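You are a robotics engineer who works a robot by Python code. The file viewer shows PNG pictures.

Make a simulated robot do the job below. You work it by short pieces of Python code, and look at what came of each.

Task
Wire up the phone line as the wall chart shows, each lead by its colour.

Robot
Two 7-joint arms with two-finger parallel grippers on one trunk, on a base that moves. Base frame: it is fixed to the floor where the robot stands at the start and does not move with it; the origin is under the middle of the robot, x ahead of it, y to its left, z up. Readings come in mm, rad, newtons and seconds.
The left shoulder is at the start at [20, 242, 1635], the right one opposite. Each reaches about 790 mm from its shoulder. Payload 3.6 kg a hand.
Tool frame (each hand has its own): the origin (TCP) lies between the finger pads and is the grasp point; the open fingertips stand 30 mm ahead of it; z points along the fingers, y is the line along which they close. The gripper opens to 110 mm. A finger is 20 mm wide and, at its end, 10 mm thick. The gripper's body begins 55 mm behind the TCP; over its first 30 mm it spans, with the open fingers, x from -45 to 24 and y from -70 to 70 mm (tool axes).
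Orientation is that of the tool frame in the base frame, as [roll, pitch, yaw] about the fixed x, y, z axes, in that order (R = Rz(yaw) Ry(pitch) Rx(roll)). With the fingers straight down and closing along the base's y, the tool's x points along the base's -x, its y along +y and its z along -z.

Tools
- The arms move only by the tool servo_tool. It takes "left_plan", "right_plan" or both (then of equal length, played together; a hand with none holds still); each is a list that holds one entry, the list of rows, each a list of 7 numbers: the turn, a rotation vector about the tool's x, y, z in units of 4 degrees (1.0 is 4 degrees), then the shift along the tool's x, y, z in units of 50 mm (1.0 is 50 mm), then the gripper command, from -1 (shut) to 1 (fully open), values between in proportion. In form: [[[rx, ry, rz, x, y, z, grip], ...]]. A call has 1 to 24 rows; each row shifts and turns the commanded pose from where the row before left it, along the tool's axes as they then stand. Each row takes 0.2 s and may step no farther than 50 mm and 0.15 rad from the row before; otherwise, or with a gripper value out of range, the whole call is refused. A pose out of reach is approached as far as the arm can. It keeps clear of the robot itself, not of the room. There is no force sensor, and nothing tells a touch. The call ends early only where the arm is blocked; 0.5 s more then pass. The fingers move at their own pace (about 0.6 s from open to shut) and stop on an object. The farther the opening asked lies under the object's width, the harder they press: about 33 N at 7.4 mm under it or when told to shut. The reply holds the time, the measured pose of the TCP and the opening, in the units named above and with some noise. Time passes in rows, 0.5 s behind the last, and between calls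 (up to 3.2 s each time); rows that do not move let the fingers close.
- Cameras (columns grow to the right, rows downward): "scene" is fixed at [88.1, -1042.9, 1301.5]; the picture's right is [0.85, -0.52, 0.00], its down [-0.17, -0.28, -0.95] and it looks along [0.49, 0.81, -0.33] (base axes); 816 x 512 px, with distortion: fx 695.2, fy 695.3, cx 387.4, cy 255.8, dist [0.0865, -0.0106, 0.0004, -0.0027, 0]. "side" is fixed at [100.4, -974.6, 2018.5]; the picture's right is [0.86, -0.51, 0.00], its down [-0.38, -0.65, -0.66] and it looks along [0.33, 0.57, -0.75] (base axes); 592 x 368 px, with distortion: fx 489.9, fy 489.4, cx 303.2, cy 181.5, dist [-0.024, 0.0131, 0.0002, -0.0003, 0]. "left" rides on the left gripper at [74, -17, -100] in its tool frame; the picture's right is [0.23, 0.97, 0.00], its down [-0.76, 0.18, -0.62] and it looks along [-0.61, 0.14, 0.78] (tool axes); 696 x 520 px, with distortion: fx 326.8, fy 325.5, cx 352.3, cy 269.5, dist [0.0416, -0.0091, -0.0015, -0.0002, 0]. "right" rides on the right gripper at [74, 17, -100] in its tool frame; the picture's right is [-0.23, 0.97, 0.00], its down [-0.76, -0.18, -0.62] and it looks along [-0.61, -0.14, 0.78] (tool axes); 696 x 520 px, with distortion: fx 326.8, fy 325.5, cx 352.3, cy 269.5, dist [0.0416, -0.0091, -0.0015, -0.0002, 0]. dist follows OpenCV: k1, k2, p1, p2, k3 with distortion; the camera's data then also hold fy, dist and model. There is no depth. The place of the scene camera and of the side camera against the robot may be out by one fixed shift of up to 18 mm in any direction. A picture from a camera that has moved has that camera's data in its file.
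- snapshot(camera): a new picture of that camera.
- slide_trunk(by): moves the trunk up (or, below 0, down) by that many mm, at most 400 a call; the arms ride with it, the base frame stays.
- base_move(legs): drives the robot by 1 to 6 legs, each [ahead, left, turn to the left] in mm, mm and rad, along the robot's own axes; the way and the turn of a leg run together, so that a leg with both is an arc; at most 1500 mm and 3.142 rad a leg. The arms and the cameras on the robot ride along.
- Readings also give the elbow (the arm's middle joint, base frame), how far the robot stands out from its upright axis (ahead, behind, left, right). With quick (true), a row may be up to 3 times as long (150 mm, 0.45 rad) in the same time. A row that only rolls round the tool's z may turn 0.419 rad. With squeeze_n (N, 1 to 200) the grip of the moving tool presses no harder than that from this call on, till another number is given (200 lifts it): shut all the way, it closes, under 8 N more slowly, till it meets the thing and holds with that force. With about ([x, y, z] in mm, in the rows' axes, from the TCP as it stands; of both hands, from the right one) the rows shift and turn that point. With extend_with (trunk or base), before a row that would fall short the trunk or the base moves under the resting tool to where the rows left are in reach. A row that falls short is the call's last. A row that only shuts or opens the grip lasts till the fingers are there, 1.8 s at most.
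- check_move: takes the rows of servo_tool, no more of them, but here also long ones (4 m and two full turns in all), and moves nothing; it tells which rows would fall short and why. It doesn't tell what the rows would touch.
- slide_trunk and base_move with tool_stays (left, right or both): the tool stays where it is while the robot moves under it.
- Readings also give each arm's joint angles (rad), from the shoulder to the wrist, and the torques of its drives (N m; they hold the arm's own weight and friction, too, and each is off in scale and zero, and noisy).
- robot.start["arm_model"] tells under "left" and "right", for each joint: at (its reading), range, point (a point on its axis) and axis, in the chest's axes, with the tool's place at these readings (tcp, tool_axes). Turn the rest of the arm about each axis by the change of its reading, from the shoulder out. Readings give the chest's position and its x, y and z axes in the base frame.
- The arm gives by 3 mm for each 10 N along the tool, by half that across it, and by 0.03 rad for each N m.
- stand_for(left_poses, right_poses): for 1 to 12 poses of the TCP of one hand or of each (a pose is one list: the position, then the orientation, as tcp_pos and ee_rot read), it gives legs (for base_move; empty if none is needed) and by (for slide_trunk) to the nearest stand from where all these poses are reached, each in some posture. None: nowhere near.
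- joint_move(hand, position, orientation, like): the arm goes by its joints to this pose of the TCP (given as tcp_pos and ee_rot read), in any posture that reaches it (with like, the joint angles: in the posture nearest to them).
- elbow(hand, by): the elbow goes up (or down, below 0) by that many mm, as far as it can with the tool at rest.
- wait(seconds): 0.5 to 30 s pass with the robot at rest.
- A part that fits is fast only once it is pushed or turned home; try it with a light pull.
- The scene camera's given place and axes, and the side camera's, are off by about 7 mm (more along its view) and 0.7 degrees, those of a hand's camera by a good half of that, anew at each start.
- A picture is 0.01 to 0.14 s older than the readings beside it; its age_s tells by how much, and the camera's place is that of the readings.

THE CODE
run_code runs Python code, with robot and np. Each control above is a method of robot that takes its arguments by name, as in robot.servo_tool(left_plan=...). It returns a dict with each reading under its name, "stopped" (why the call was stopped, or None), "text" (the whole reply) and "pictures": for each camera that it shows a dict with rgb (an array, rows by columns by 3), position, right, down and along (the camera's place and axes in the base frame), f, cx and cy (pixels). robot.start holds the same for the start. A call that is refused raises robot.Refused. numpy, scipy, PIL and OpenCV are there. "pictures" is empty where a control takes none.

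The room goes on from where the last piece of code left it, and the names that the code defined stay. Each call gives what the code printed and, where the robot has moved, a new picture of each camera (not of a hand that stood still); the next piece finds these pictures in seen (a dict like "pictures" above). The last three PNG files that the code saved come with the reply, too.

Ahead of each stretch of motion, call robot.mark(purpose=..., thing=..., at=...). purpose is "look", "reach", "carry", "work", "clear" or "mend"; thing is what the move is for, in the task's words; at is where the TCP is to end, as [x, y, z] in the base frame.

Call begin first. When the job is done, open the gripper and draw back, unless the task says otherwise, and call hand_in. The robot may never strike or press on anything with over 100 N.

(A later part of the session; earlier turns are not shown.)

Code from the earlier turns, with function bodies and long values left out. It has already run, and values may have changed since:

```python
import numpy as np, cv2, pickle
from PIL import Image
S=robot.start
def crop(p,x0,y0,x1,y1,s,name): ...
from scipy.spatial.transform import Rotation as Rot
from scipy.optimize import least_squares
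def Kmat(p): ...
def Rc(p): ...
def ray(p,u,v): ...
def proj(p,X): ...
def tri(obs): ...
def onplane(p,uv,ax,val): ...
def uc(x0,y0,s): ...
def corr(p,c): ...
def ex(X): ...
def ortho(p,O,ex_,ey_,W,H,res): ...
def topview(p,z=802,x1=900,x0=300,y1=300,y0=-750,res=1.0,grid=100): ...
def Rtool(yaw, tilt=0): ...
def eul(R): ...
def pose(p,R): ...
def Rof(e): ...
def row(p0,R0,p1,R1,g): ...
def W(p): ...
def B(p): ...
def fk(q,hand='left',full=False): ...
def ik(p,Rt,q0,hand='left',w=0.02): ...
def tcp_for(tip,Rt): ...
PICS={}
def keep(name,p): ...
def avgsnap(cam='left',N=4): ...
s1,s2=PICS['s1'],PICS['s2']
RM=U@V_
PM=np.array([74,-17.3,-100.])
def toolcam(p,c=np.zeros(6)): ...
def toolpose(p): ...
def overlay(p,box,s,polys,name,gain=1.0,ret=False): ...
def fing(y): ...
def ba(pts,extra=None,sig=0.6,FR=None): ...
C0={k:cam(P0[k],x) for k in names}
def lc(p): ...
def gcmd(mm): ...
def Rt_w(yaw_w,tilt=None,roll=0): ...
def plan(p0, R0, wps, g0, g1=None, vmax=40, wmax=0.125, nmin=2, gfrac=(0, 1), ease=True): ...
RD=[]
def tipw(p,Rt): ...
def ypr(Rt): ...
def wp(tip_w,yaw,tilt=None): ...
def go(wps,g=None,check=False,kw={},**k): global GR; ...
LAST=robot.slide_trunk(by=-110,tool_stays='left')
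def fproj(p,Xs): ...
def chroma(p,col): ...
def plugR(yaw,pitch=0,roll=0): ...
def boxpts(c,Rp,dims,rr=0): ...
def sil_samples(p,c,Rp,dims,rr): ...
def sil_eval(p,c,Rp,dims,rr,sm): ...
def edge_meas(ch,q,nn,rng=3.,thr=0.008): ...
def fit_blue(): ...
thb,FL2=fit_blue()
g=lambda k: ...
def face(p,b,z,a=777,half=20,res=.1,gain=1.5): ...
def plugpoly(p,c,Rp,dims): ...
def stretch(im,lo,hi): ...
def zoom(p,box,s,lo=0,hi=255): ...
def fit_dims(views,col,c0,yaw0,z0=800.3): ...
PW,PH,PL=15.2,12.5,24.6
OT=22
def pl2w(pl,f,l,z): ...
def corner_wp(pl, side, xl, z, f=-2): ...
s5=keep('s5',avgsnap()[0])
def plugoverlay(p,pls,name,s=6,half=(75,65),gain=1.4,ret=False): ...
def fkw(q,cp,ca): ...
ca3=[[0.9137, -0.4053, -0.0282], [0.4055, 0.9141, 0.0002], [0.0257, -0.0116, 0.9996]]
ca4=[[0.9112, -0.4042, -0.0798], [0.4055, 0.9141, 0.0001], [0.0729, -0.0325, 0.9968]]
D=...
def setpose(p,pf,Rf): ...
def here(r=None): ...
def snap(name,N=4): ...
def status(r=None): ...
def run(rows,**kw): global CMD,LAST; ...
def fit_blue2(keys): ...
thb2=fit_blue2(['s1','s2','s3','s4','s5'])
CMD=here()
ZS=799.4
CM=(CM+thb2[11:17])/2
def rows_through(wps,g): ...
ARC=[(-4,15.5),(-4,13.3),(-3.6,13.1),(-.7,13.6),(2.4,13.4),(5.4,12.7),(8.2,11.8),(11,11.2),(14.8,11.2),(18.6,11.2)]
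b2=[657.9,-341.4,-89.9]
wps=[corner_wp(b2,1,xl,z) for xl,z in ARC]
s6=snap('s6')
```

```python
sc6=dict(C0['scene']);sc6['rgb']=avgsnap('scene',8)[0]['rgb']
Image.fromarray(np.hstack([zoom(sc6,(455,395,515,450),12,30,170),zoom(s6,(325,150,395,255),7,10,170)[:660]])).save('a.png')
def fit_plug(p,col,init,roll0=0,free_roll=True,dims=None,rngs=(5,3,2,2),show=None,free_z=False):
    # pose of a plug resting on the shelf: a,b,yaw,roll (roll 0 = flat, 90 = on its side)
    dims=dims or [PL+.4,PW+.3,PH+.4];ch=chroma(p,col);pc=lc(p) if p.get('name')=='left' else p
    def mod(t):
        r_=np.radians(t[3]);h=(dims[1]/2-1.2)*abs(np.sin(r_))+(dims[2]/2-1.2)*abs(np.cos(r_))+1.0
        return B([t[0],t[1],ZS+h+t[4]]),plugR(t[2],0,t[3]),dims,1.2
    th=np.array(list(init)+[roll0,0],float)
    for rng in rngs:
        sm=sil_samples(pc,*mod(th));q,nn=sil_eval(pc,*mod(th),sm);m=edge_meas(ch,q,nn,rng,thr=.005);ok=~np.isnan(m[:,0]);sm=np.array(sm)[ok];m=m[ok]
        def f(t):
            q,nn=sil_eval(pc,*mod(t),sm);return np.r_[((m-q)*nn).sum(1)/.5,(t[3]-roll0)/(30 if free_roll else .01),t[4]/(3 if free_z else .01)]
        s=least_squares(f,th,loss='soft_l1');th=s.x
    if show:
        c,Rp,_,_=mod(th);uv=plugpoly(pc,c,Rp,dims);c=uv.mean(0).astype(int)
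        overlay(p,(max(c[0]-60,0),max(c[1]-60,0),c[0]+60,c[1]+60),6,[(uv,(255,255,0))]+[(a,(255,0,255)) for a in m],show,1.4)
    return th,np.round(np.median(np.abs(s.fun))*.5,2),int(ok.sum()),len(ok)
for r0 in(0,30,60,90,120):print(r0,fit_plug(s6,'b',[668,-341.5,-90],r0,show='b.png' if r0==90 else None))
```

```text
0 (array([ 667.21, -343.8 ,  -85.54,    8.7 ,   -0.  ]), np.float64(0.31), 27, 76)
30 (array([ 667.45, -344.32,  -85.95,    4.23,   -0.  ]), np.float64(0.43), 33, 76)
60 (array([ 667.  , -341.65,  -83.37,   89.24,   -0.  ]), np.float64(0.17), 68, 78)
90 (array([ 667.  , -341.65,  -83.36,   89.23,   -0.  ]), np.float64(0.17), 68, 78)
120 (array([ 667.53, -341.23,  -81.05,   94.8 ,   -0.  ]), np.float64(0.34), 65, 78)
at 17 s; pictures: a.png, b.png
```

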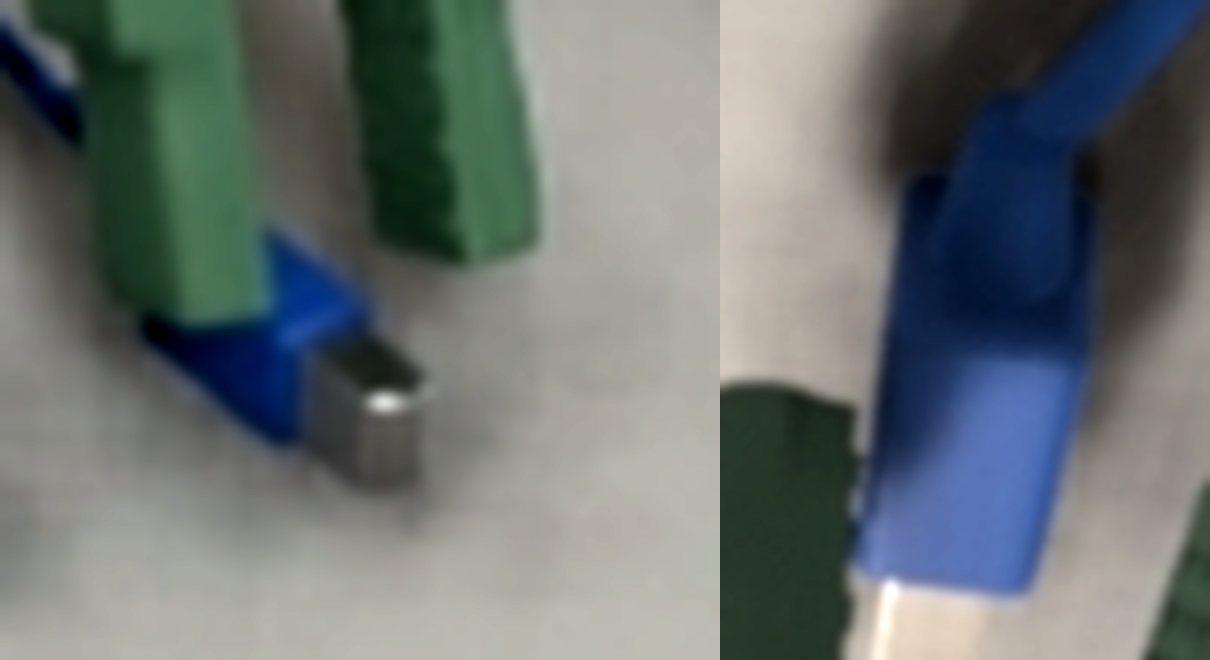

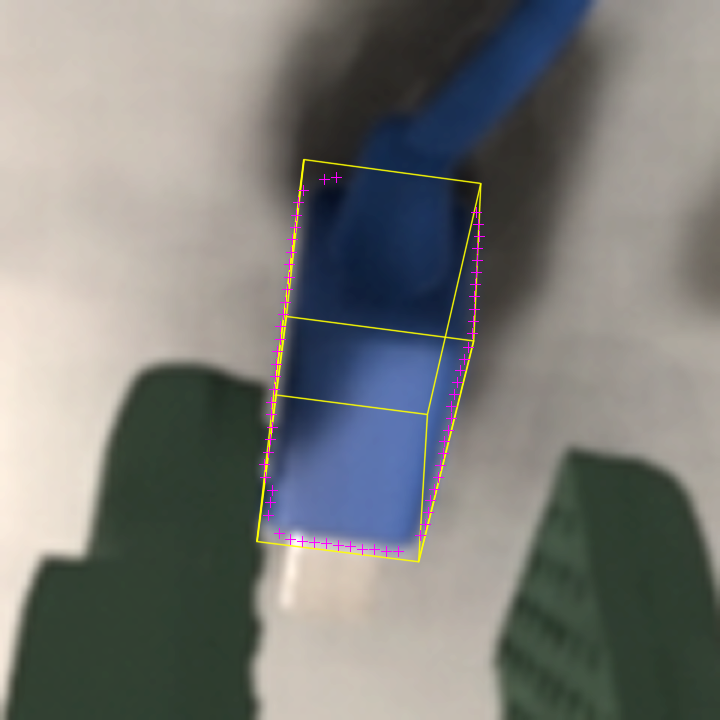

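```python
b2=[667.0,-341.65,-84.5]
pl_now=[667.0,-341.65,-89.9]
wps=[corner_wp(pl_now,1,8.5,15.5),corner_wp([667,-341.65,-87],1,3,18),corner_wp(b2,1,-3,17.5),corner_wp(b2,1,-3.8,15)]+[corner_wp(b2,1,xl,z) for xl,z in[(-3.8,12.6),(-3.4,12.2),(-.7,12.6),(2.4,12.4)]]
robot.mark(purpose="mend",thing="blue lead's first plug: tip it flat",at=[float(a) for a in wps[-1][0]])
run(rows_through(wps,OT));status()
s7=snap('s7')
for r0 in(60,90,120):print(r0,fit_plug(s7,'b',[669,-341.5,-84],r0,show='b.png' if r0==60 else None))
sc6['rgb']=avgsnap('scene',8)[0]['rgb']
Image.fromarray(np.hstack([zoom(sc6,(455,395,515,450),12,30,170),zoom(s7,(345,150,415,255),7,10,170)[:660]])).save('a.png')
```

```text
t 19.2 tip(w) [ 666.04 -348.97  817.88] ypr [-84.35  20.31  -0.07] | read-fk [ 0.85 -1.26  0.39] open 21.9
  fk-cmd [0.69 0.03 2.74] [ 0.15  0.31 -0.07]
  q [0.473, 0.583, -0.871, 1.834, 1.25, -1.55, 0.098] elbow [ 516.  -21. 1030.] chest z 1274.6 tq [7.39, 2.78, 3.07, 3.73, 0.23, 0.28, 0.22]
60 (array([ 671.43, -341.61,  -82.95,   69.  ,   -0.  ]), np.float64(0.51), 62, 77)
90 (array([ 670.67, -343.14,  -83.77,   87.21,    0.  ]), np.float64(0.39), 44, 75)
120 (array([ 670.52, -339.84,  -82.6 ,  118.09,    0.  ]), np.float64(0.28), 33, 77)
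at 19 s; pictures: scene, left, side, b.png, a.png
```

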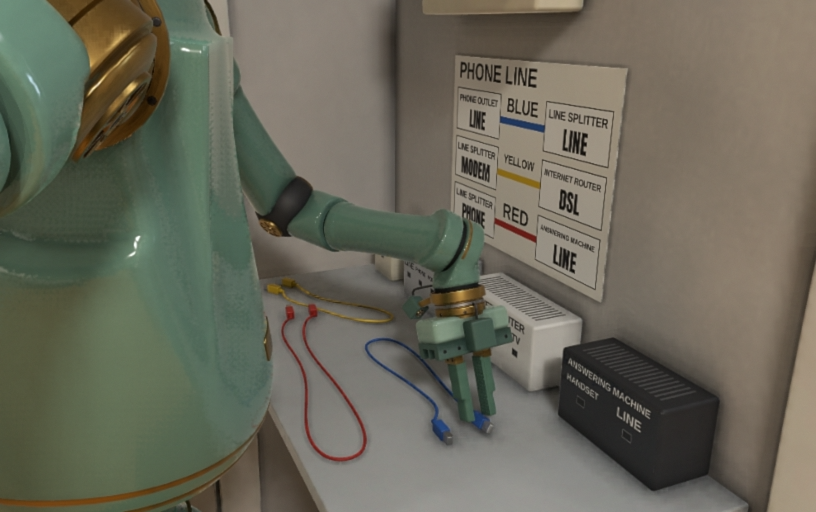

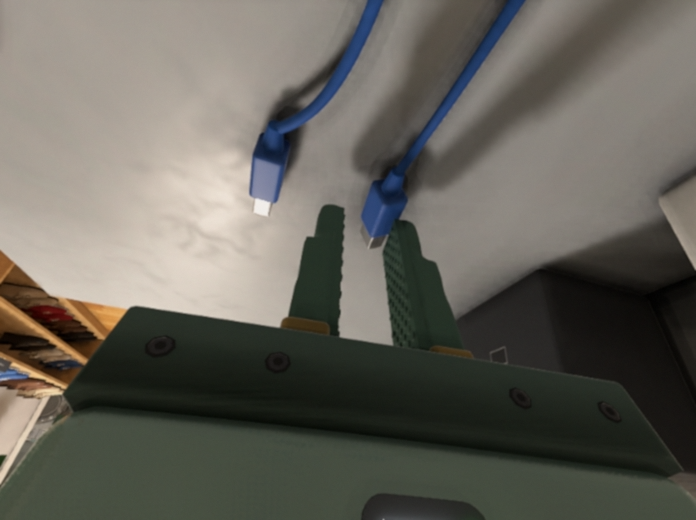

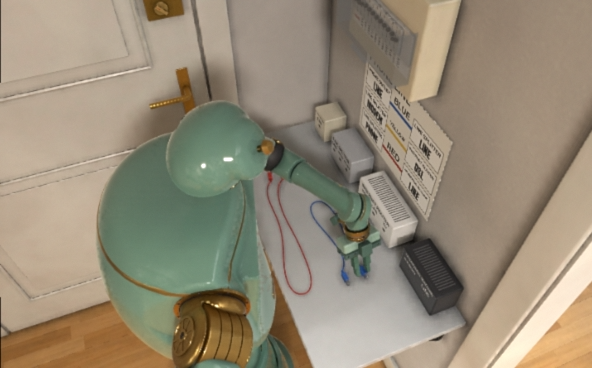

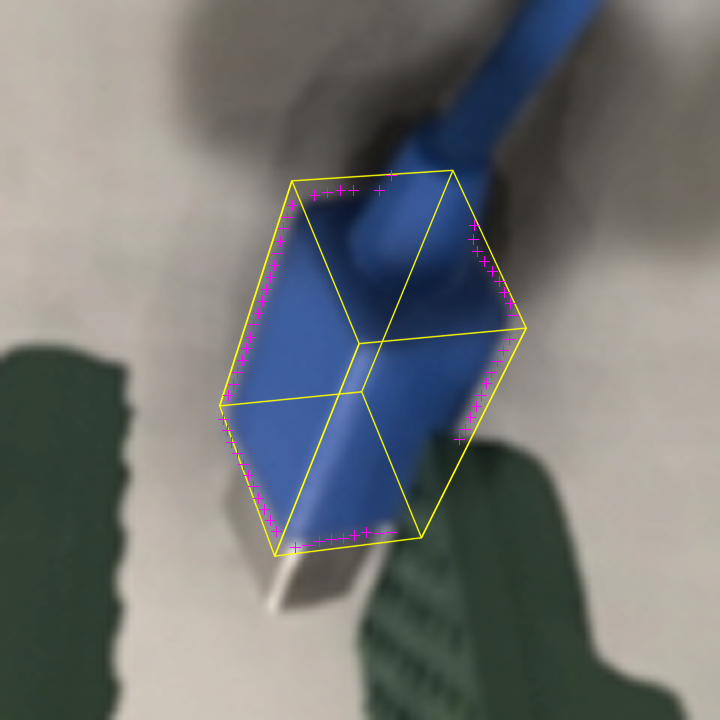

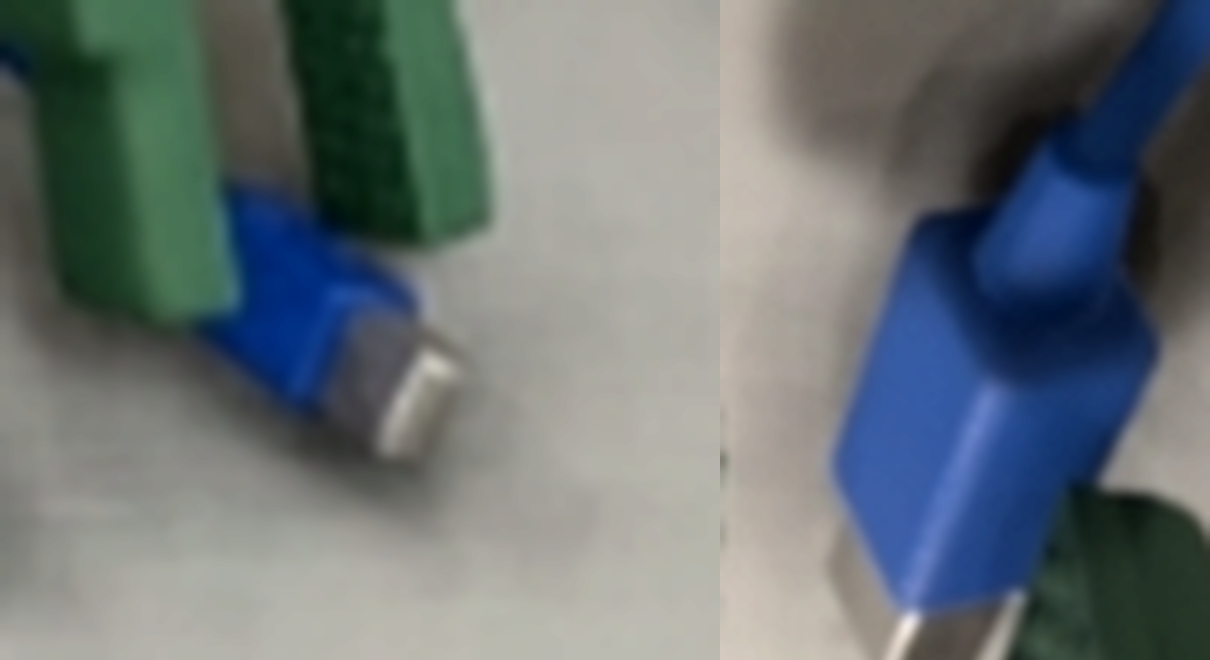

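```python
wps=[corner_wp(b2,1,xl,z) for xl,z in[(4.8,11.9),(7,10.9),(9,9.7),(11,8.6)]]
robot.mark(purpose="work",thing="blue lead's first plug: tip it flat",at=[float(a) for a in wps[-1][0]])
run(rows_through(wps,OT));status()
s8=snap('s8')
for r0 in(0,30,60):print(r0,fit_plug(s8,'b',[678,-341.5,-84],r0,show='b.png' if r0==30 else None))
sc6['rgb']=avgsnap('scene',8)[0]['rgb']
Image.fromarray(np.hstack([zoom(sc6,(455,395,515,450),12,30,170),zoom(s8,(335,150,405,255),7,10,170)[:660]])).save('a.png')
```

```text
t 20.3 tip(w) [ 674.29 -348.31  812.12] ypr [-84.43  20.3   -0.19] | read-fk [ 0.09 -1.75  0.74] open 21.8
  fk-cmd [ 0.38 -0.13  0.79] [ 0.07  0.3  -0.19]
  q [0.482, 0.574, -0.867, 1.791, 1.255, -1.531, 0.059] elbow [ 520.  -24. 1030.] chest z 1274.5 tq [9.62, 2.27, 4.56, 4.52, 0.09, 0.47, 0.12]
0 (array([ 526.23, -339.41,  -86.74,   -4.52,    0.  ]), np.float64(0.07), 8, 155)
Traceback (most recent call last):
  File "code26", line 6, in <module>
    for r0 in(0,30,60):print(r0,fit_plug(s8,'b',[678,-341.5,-84],r0,show='b.png' if r0==30 else None))
                                ~~~~~~~~^^^^^^^^^^^^^^^^^^^^^^^^^^^^^^^^^^^^^^^^^^^^^^^^^^^^^^^^^^^^^
  File "code24", line 18, in fit_plug
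    overlay(p,(max(c[0]-60,0),max(c[1]-60,0),c[0]+60,c[1]+60),6,[(uv,(255,255,0))]+[(a,(255,0,255)) for a in m],show,1.4)
    ~~~~~~~^^^^^^^^^^^^^^^^^^^^^^^^^^^^^^^^^^^^^^^^^^^^^^^^^^^^^^^^^^^^^^^^^^^^^^^^^^^^^^^^^^^^^^^^^^^^^^^^^^^^^^^^^^^^^^
  File "code13", line 11, in overlay
    im=cv2.resize(p['rgb'][y0:y1,x0:x1],None,fx=s,fy=s,interpolation=cv2.INTER_CUBIC)
cv2.error: OpenCV(4.12.0) /io/opencv/modules/imgproc/src/resize.cpp:4208: error: (-215:Assertion failed) !ssize.empty() in function 'resize'
at 20 s; pictures: scene, left, side
```

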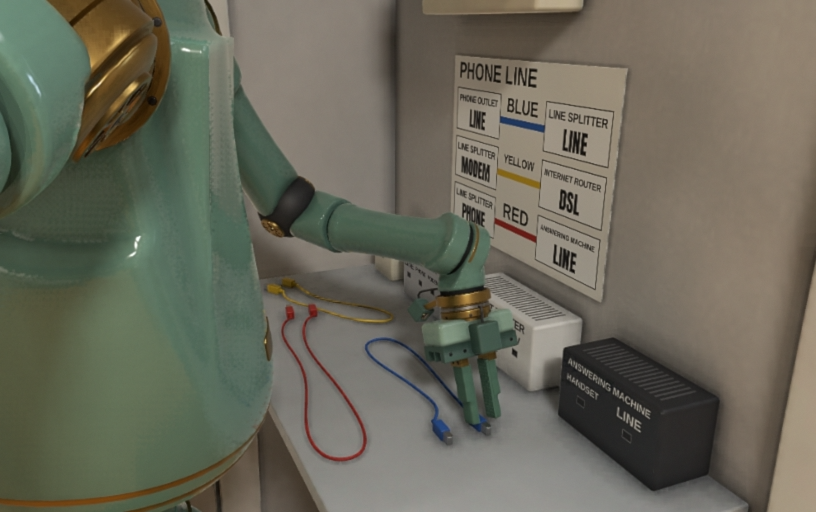

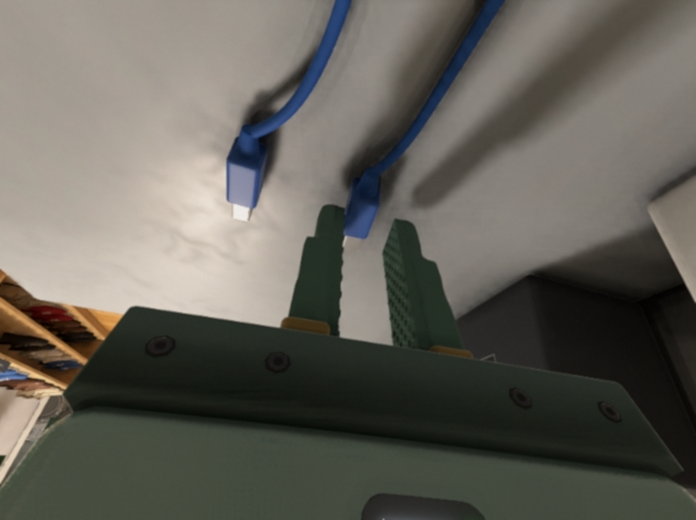

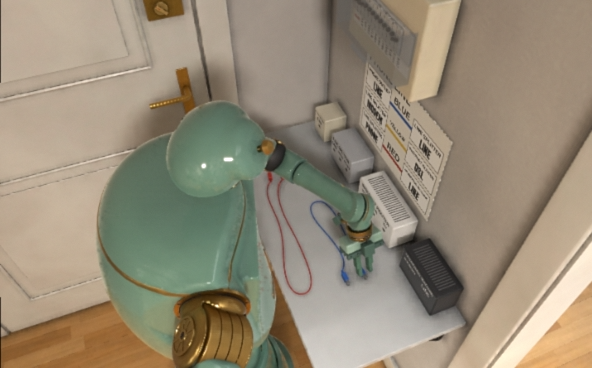

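```python
for r0 in(0,60,90):
    try:print(r0,fit_plug(s8,'b',[670,-341.5,-86],r0,show='b.png' if r0==90 else None))
    except Exception as e:print(r0,'fail')
sc6['rgb']=avgsnap('scene',8)[0]['rgb']
Image.fromarray(np.hstack([zoom(sc6,(455,395,515,450),12,30,170),zoom(s8,(325,155,395,255),7,10,170)[:660]])).save('a.png')
print(fit_plug(s8,'b',[618,-341.5,-90],90))
```

```text
0 (array([ 668.95, -341.69,  -83.27,   14.75,    0.  ]), np.float64(0.24), 28, 78)
60 (array([ 669.02, -340.45,  -80.99,   92.08,   -0.  ]), np.float64(0.39), 64, 78)
90 (array([ 668.86, -340.44,  -82.13,   92.72,   -0.  ]), np.float64(0.23), 64, 79)
(array([ 618.99, -339.99,  -90.73,   89.05,   -0.  ]), np.float64(0.18), 73, 89)
at 20 s; pictures: b.png, a.png
```

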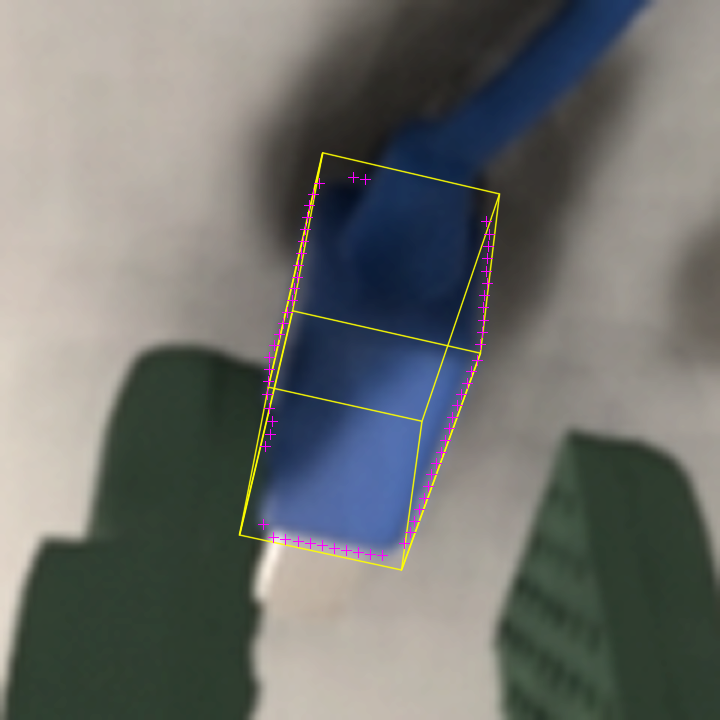

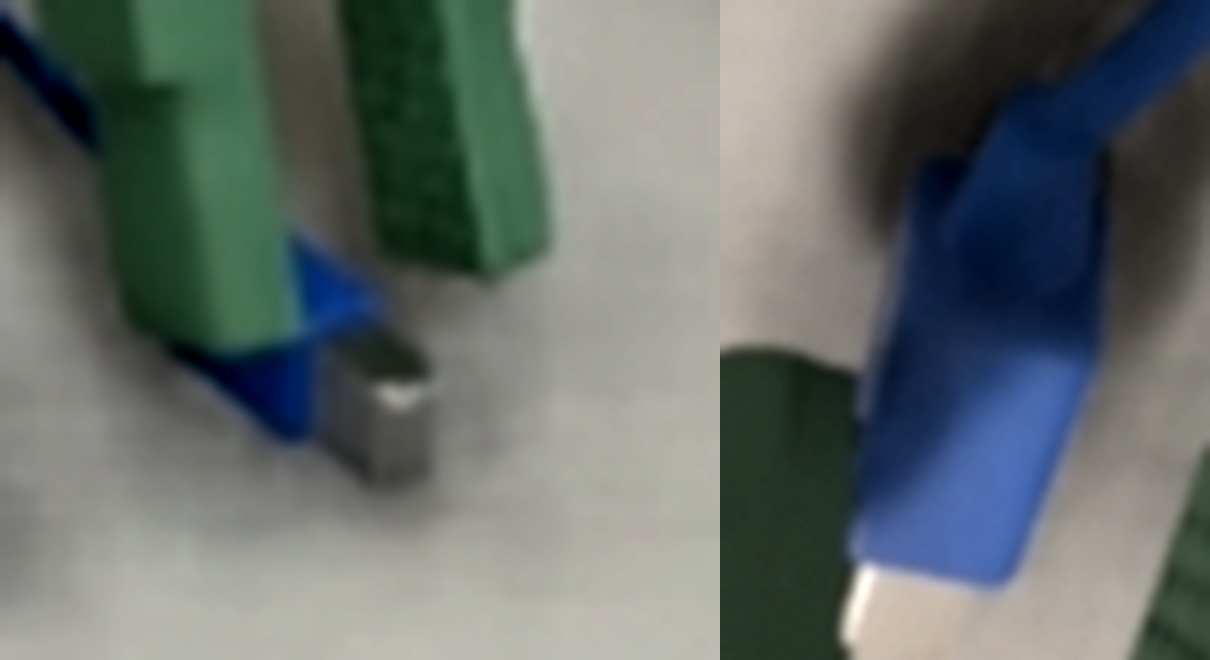

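```python
b2=[668.7,-340.9,-83.5]
def grasp_wp(pl,f=-1,z=4.3): return wp(pl2w(pl,f,0,z),pl[2])
w0=wp(pl2w(b2,3,1.5,10.5),b2[2]);w1=grasp_wp(b2)
robot.mark(purpose="reach",thing="blue lead's first plug",at=[float(a) for a in w1[0]])
run(rows_through([w0,grasp_wp(b2,0,6.5),w1,w1],[22,22,22,0]));GR=0;status()
s9=snap('s9')
Image.fromarray(zoom(s9,(310,150,430,300),7,0,170)).save('a.png')
```

```text
t 21.6 tip(w) [ 668.04 -340.22  804.06] ypr [-83.41  20.19  -0.28] | read-fk [ 1.1  -0.09  2.08] open 12.1
  fk-cmd [-0.55 -0.31  0.36] [ 0.09  0.19 -0.28]
  q [0.45, 0.592, -0.864, 1.803, 1.229, -1.503, 0.061] elbow [ 515.  -18. 1026.] chest z 1274.5 tq [9.7, 2.55, 4.52, 4.41, 0.19, 0.29, 0.14]
at 22 s; pictures: scene, left, side, a.png
```

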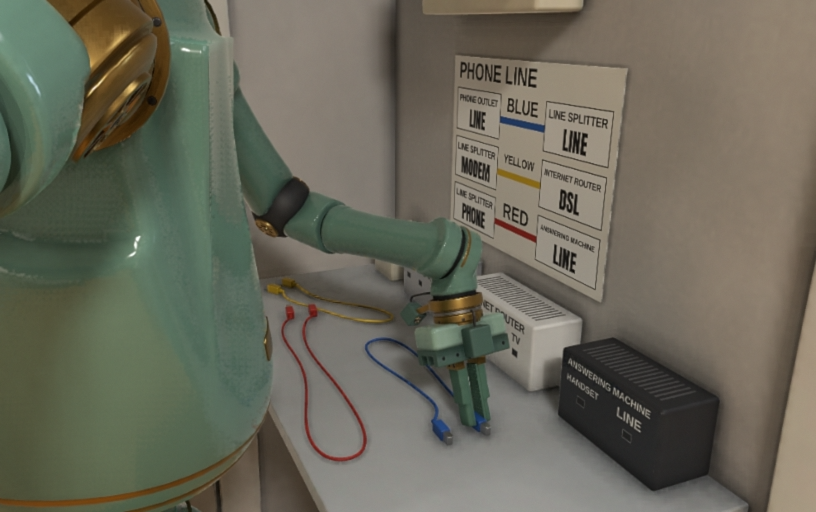

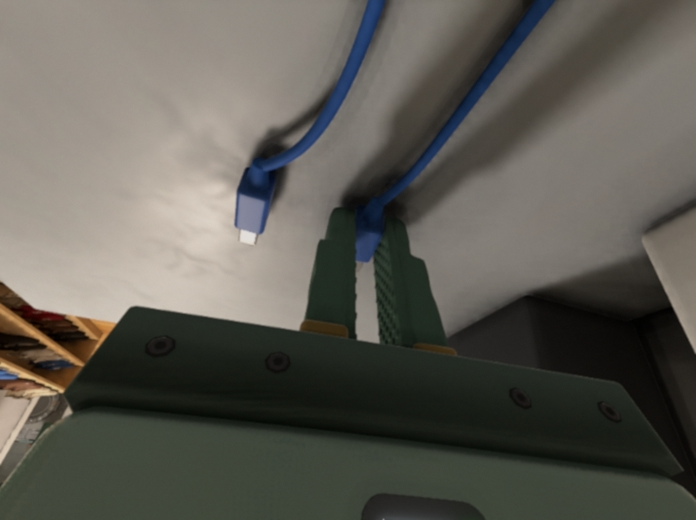

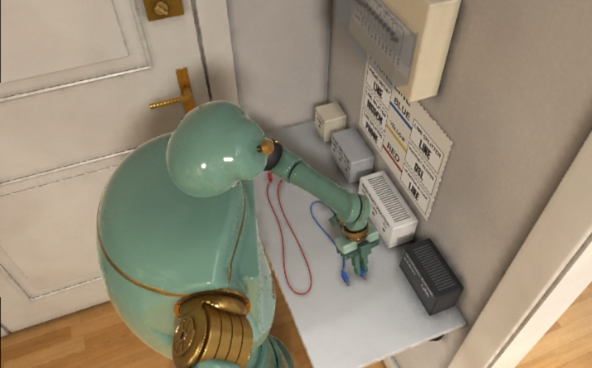

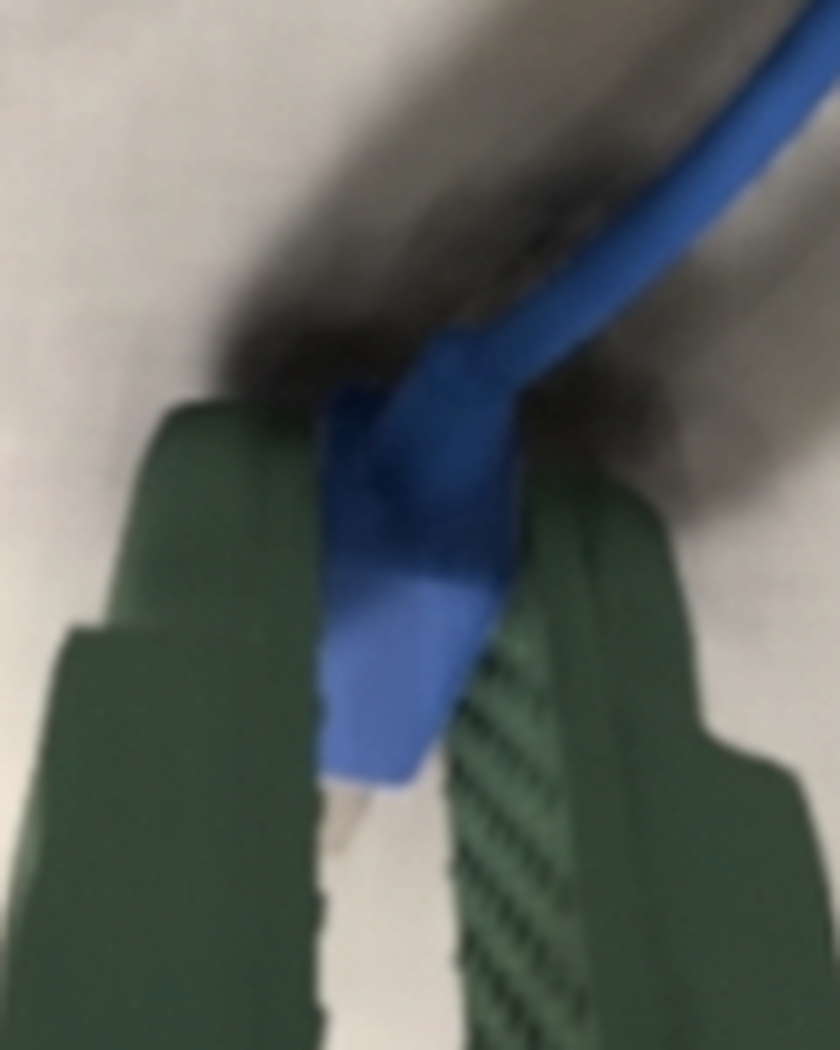

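```python
def go(wps,g=None,check=False,kw={},**k):
    global GR
    rows=plan(CMD[0],CMD[1],wps,GR,g,**k)
    if check:
        print(len(rows),robot.check_move(left_plan=[rows[:24]])['text']);return
    r=run(rows,**kw)
    if g is not None:GR=g
    status(r)
path=[wp([670,-332,826],-80),wp([688,-250,843],-45),wp([703,-140,841],-10),wp([706,-62,841],0)]
go(path+[wp([706,160,841],0),wp([760,221,841],0)],check=True)
robot.mark(purpose="carry",thing="blue lead's first plug to the phone outlet LINE",at=[float(a) for a in wp([763,221,841],0)[0]])
go(path)
s10=snap('s10')
```

```text
21 every row is in reach
t 24.9 tip(w) [706.05 -61.31 840.15] ypr [ 0.21 19.71 -0.07] | read-fk [ 0.15 -0.13  0.  ] open 12.2
  fk-cmd [ 0.05  0.69 -0.85] [ 0.21 -0.29 -0.07]
  q [-0.143, 1.093, -0.281, 2.058, 1.014, -1.367, 1.304] elbow [ 425.  130. 1120.] chest z 1274.1 tq [5.58, 10.45, 5.45, 3.28, -0.26, 0.09, 0.2]
at 25 s; pictures: scene, left, side
```

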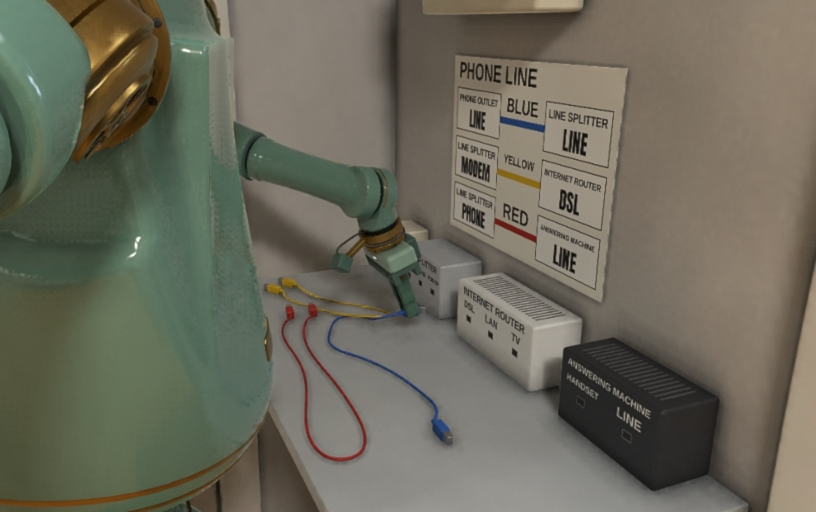

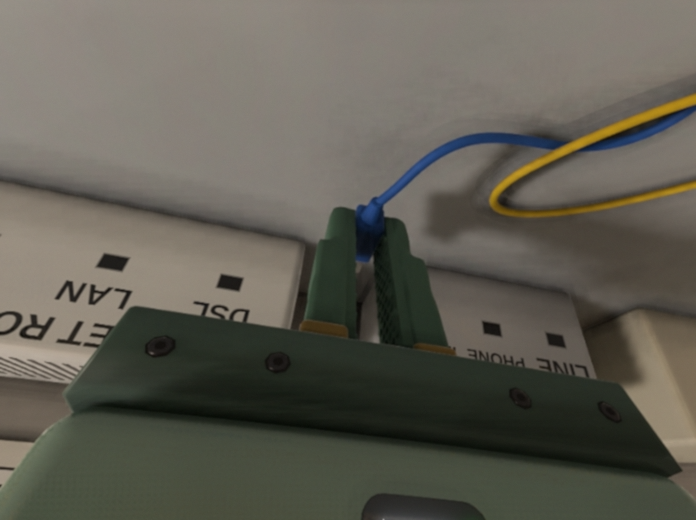

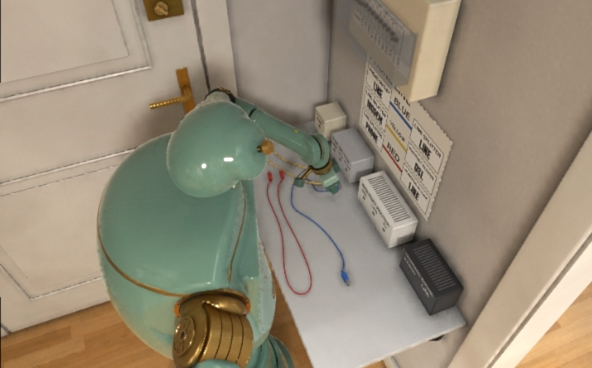

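```python
def fixed(cam_,N=6):
    q=dict(C0[cam_]);q['rgb']=avgsnap(cam_,N)[0]['rgb'];return q
sc7=fixed('scene');si7=fixed('side')
Image.fromarray(np.hstack([zoom(sc7,(255,260,455,400),5,20,190),zoom(si7,(245,130,365,270),5,20,220)])).save('a.png')
c10=lc(s10)
Image.fromarray(np.hstack([face(c10,-194.5,843),face(c10,-132,843),face(c10,42,843,gain=2),face(c10,91.4,843,gain=2)])).save('b.png')
Image.fromarray(np.hstack([zoom(s10,(90,240,140,285),14,10,140),zoom(s10,(205,262,255,307),14,10,140)])).save('c.png')
```

```text
at 25 s; pictures: a.png, b.png, c.png
```

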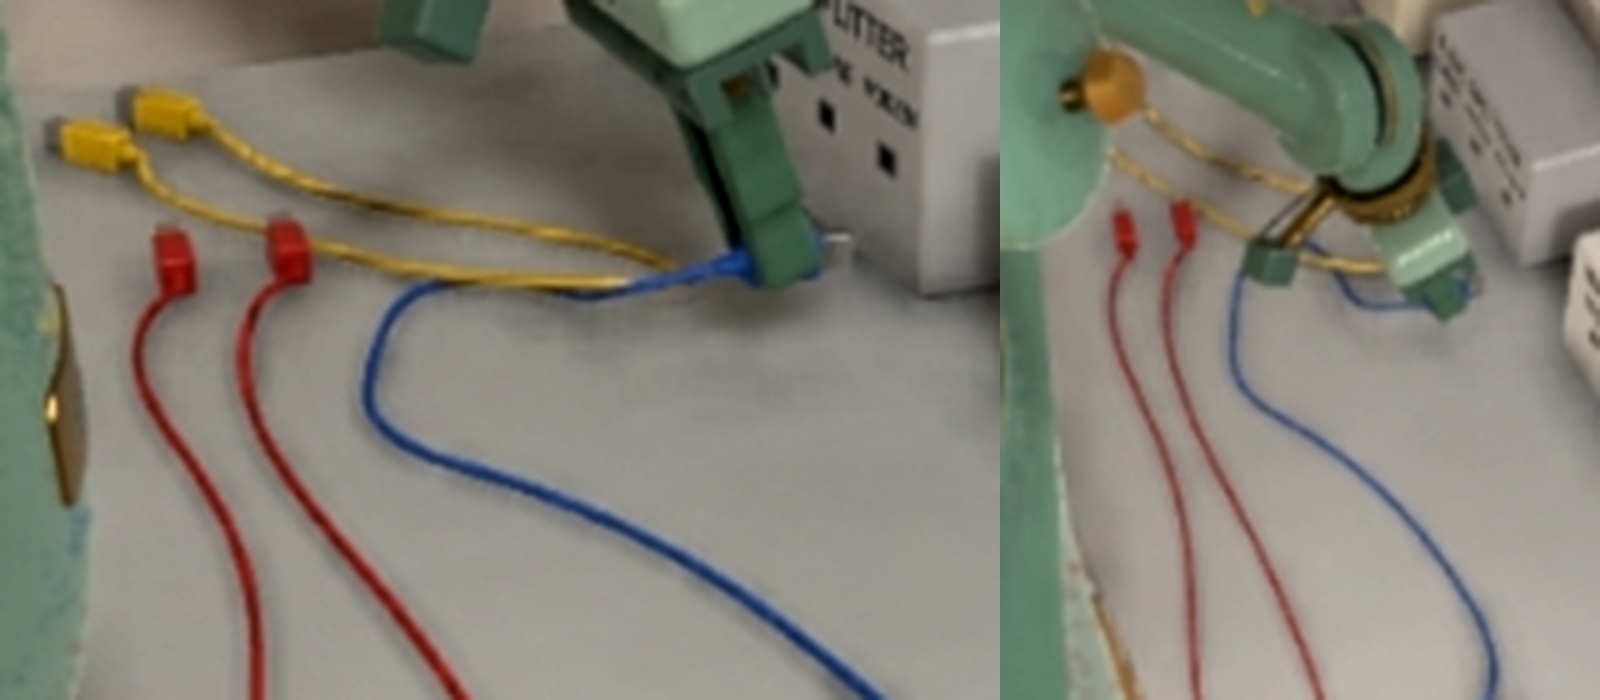

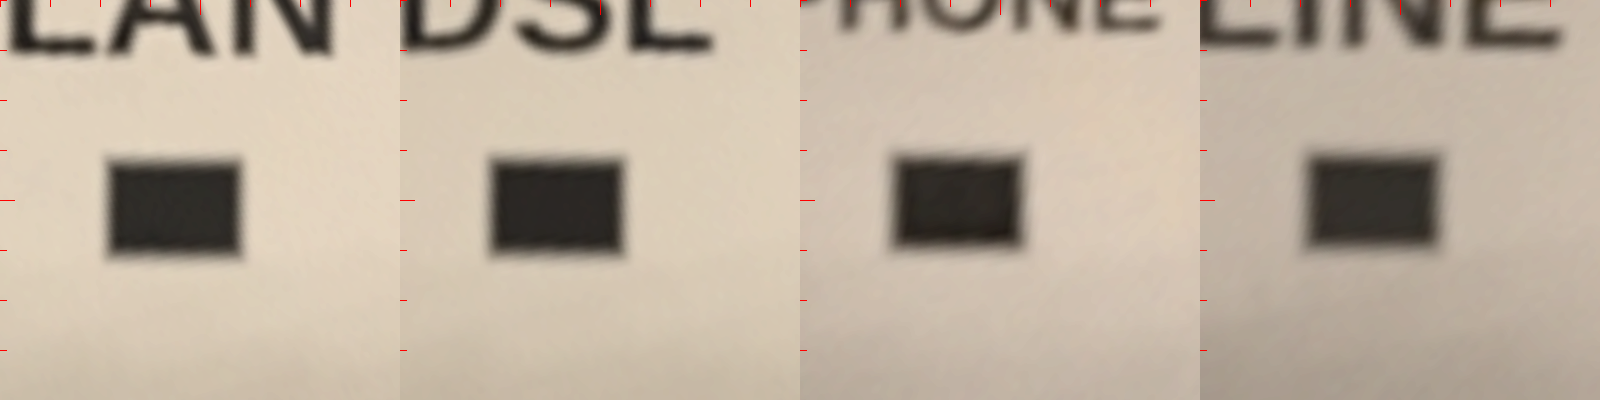

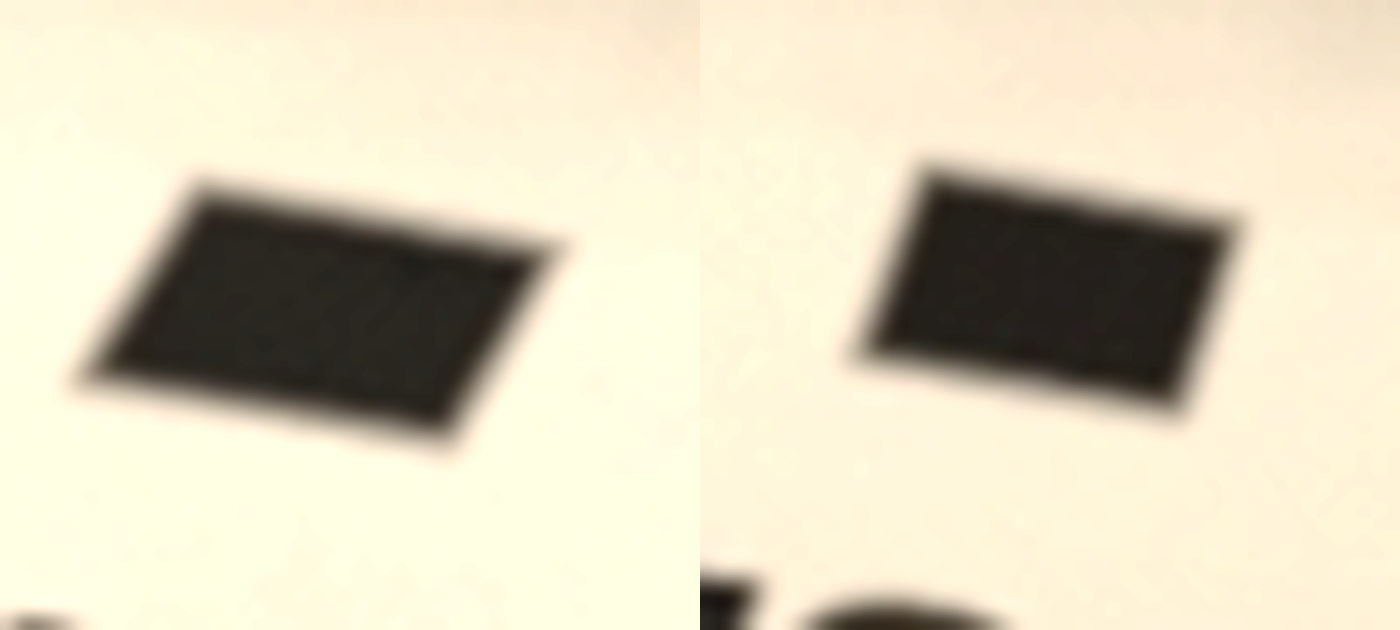

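```python
def topw(p,z=802,a0=430,a1=800,b0=-560,b1=320,res=.7):
    Wd=int((b1-b0)/res);H=int((a1-a0)/res)
    im=ortho(p,B([a1,b1,z]),B([0,-1,0]),B([-1,0,0]),Wd,H,res).copy()
    for aa in range(int(np.ceil(a0/50)*50),a1+1,50):
        v=int(round((a1-aa)/res));cv2.putText(im,str(aa),(2,v+4),0,.4,(0,255,0))
        for bb in range(int(np.ceil(b0/50)*50),b1+1,50):cv2.drawMarker(im,(int(round((b1-bb)/res)),v),(0,255,0),0,4)
    for bb in range(int(np.ceil(b0/100)*100),b1+1,100):cv2.putText(im,str(bb),(int(round((b1-bb)/res))-12,12),0,.4,(0,255,0))
    return im
Image.fromarray(np.vstack([topw(sc7),topw(si7)])).save('a.png')
def sock_meas(p,b,z,a=777,half=16,res=.1,frame=False):
    # centre of a socket in the picture (pixel), from the rectified face
    pc=lc(p);N=int(2*half/res)
    im=ortho(pc,B([a,b+half,z+half]),B([0,-1,0]),[0,0,-1],N,N,res).astype('f4').mean(2)
    T=np.zeros((150,190),'f4')
    if frame:T[16:134,16:174]=1;T[33:117,33:157]=-.3
    else:T[28:122,28:162]=-1
    T=cv2.GaussianBlur(T,(0,0),5)
    m=cv2.matchTemplate(im,T,cv2.TM_CCOEFF_NORMED);_,sc_,_,(u,v)=cv2.minMaxLoc(m)
    bb=b+half-(u+94.5)*res;zz=z+half-(v+74.5)*res
    return proj(pc,B([a,bb,zz])),(round(bb,2),round(zz,2),round(sc_,3))
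SK={'out':221+3,'spL':95,'spP':46,'spM':-3,'DSL':-128,'LAN':-192,'TV':-256,'HS':-402,'AL':-482}
OBS={}
def addobs(key,socks,a=777):
    for s_ in socks:
        uv,info=sock_meas(PICS[key],SK[s_],843,a,frame=s_ in('HS','AL'));print(key,s_,uv,info)
        if info[2]>.8:OBS[(key,s_)]=uv
addobs('s10',['LAN','DSL','spP','spL']);addobs('s1',['AL','HS','DSL','spM','spP']);addobs('s2',['DSL']);addobs('s4',['HS']);addobs('s5',['HS']);addobs('s3',['HS'])
```

```text
s10 LAN [112.7 261.9] (-191.85, 842.15, 0.997)
s10 DSL [229.6  282.25] (-127.65, 842.35, 0.996)
s10 spP [491.43 328.32] (46.25, 842.75, 0.989)
s10 spL [555.23 339.68] (94.15, 842.85, 0.99)
s1 AL [320.12 286.86] (-482.65, 846.55, 0.68)
s1 HS [372.46 285.29] (-403.25, 845.55, 0.765)
s1 DSL [558.2  281.76] (-130.15, 846.55, 0.938)
s1 spM [649.32 279.89] (-3.45, 846.75, 0.936)
s1 spP [684.51 279.16] (44.25, 846.85, 0.928)
s2 DSL [652.06 401.96] (-129.55, 843.65, 0.98)
s4 HS [497.75 322.57] (-404.45, 843.55, 0.916)
s5 HS [542.78 355.15] (-404.05, 842.95, 0.915)
s3 HS [499.   323.19] (-406.65, 843.25, 0.92)
at 25 s; pictures: a.png
```

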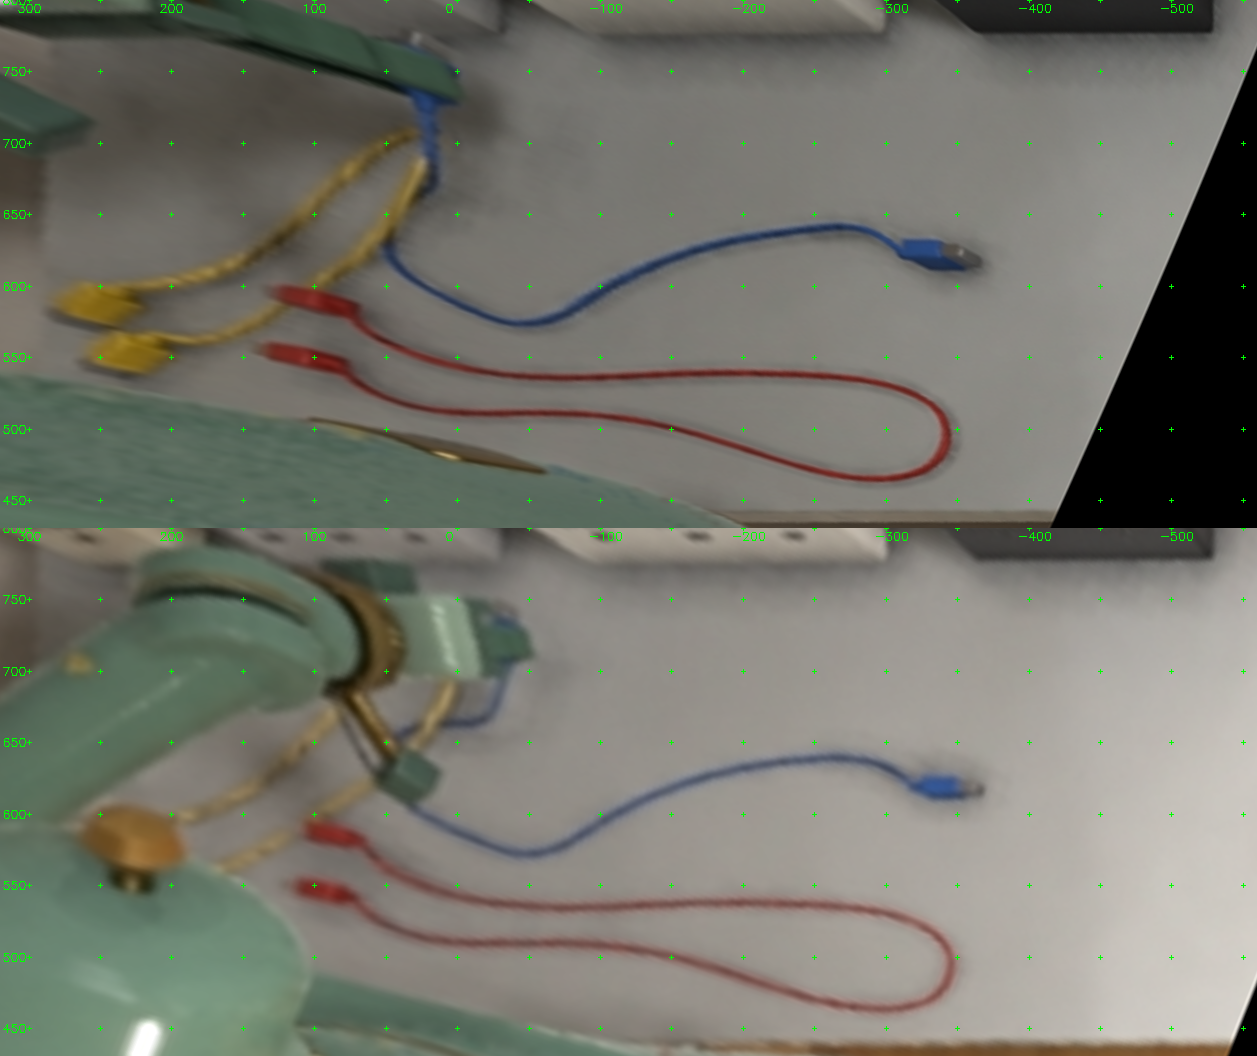

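```python
go([wp([708,-30,895],0),wp([712,70,900],0),wp([712,140,868],0),wp([712,178,841],0)])
s11=snap('s11')
```

```text
t 27.2 tip(w) [710.8  178.81 840.9 ] ypr [ 0.23 19.78 -0.04] | read-fk [ 0.56 -0.16 -0.03] open 12.1
  fk-cmd [-1.2   0.81 -0.1 ] [ 0.23 -0.22 -0.04]
  q [-0.667, 1.126, 0.412, 1.518, 1.496, -0.984, 0.295] elbow [ 374.  157. 1164.] chest z 1274.4 tq [2.06, 12.2, 6.7, 1.69, -0.03, 0.31, 0.19]
at 27 s; pictures: scene, left, side
```

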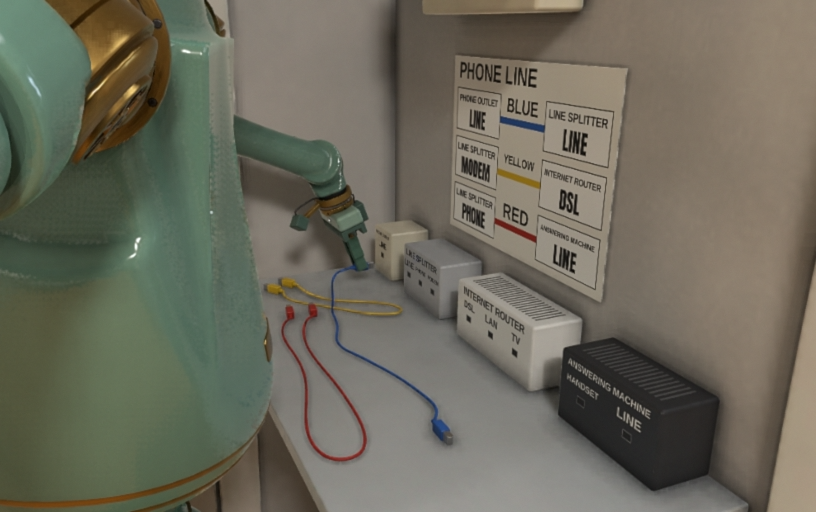

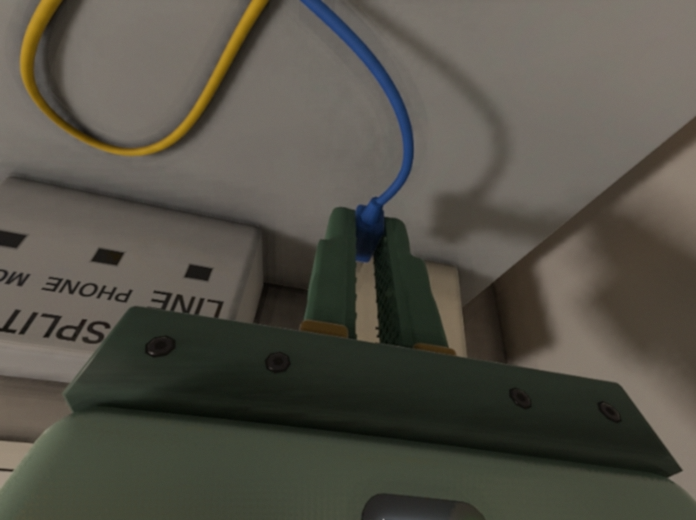

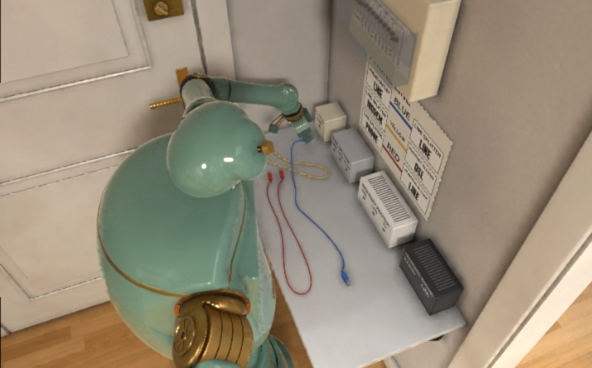

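```python
addobs('s11',['spP','spL'])
for s_ in('spP','spL'):
    Xs,r_=tri([(lc(PICS[k]),OBS[(k,s_)]) for k in('s10','s11')]);print(s_,W(Xs),r_)
def predcam(w):
    q=dict(s11);return lc(setpose(q,*w))
for a_ in(720,730,738):
    print(a_,[(db,proj(predcam(wp([a_,224-db,841],0)),B([777,224,843])).round()) for db in(0,8,12,16,20)])
Image.fromarray(zoom(s11,(320,190,470,360),6,0,170)).save('a.png')
```

```text
s11 spP [107.44 256.28] (47.15, 842.45, 0.994)
s11 spL [198.21 272.2 ] (95.05, 842.55, 0.994)
spP [777.68  46.78 842.25] [array([ 0. , -0.2]), array([-0.1,  0.2])]
spL [777.66  94.85 842.36] [array([ 0. , -0.2]), array([-0.1,  0.2])]
720 [(0, array([341., 290.])), (8, array([354., 292.])), (12, array([361., 294.])), (16, array([367., 295.])), (20, array([373., 296.]))]
730 [(0, array([345., 282.])), (8, array([358., 285.])), (12, array([365., 286.])), (16, array([371., 287.])), (20, array([378., 288.]))]
738 [(0, array([347., 276.])), (8, array([361., 278.])), (12, array([368., 279.])), (16, array([375., 281.])), (20, array([382., 282.]))]
at 27 s; pictures: a.png
```

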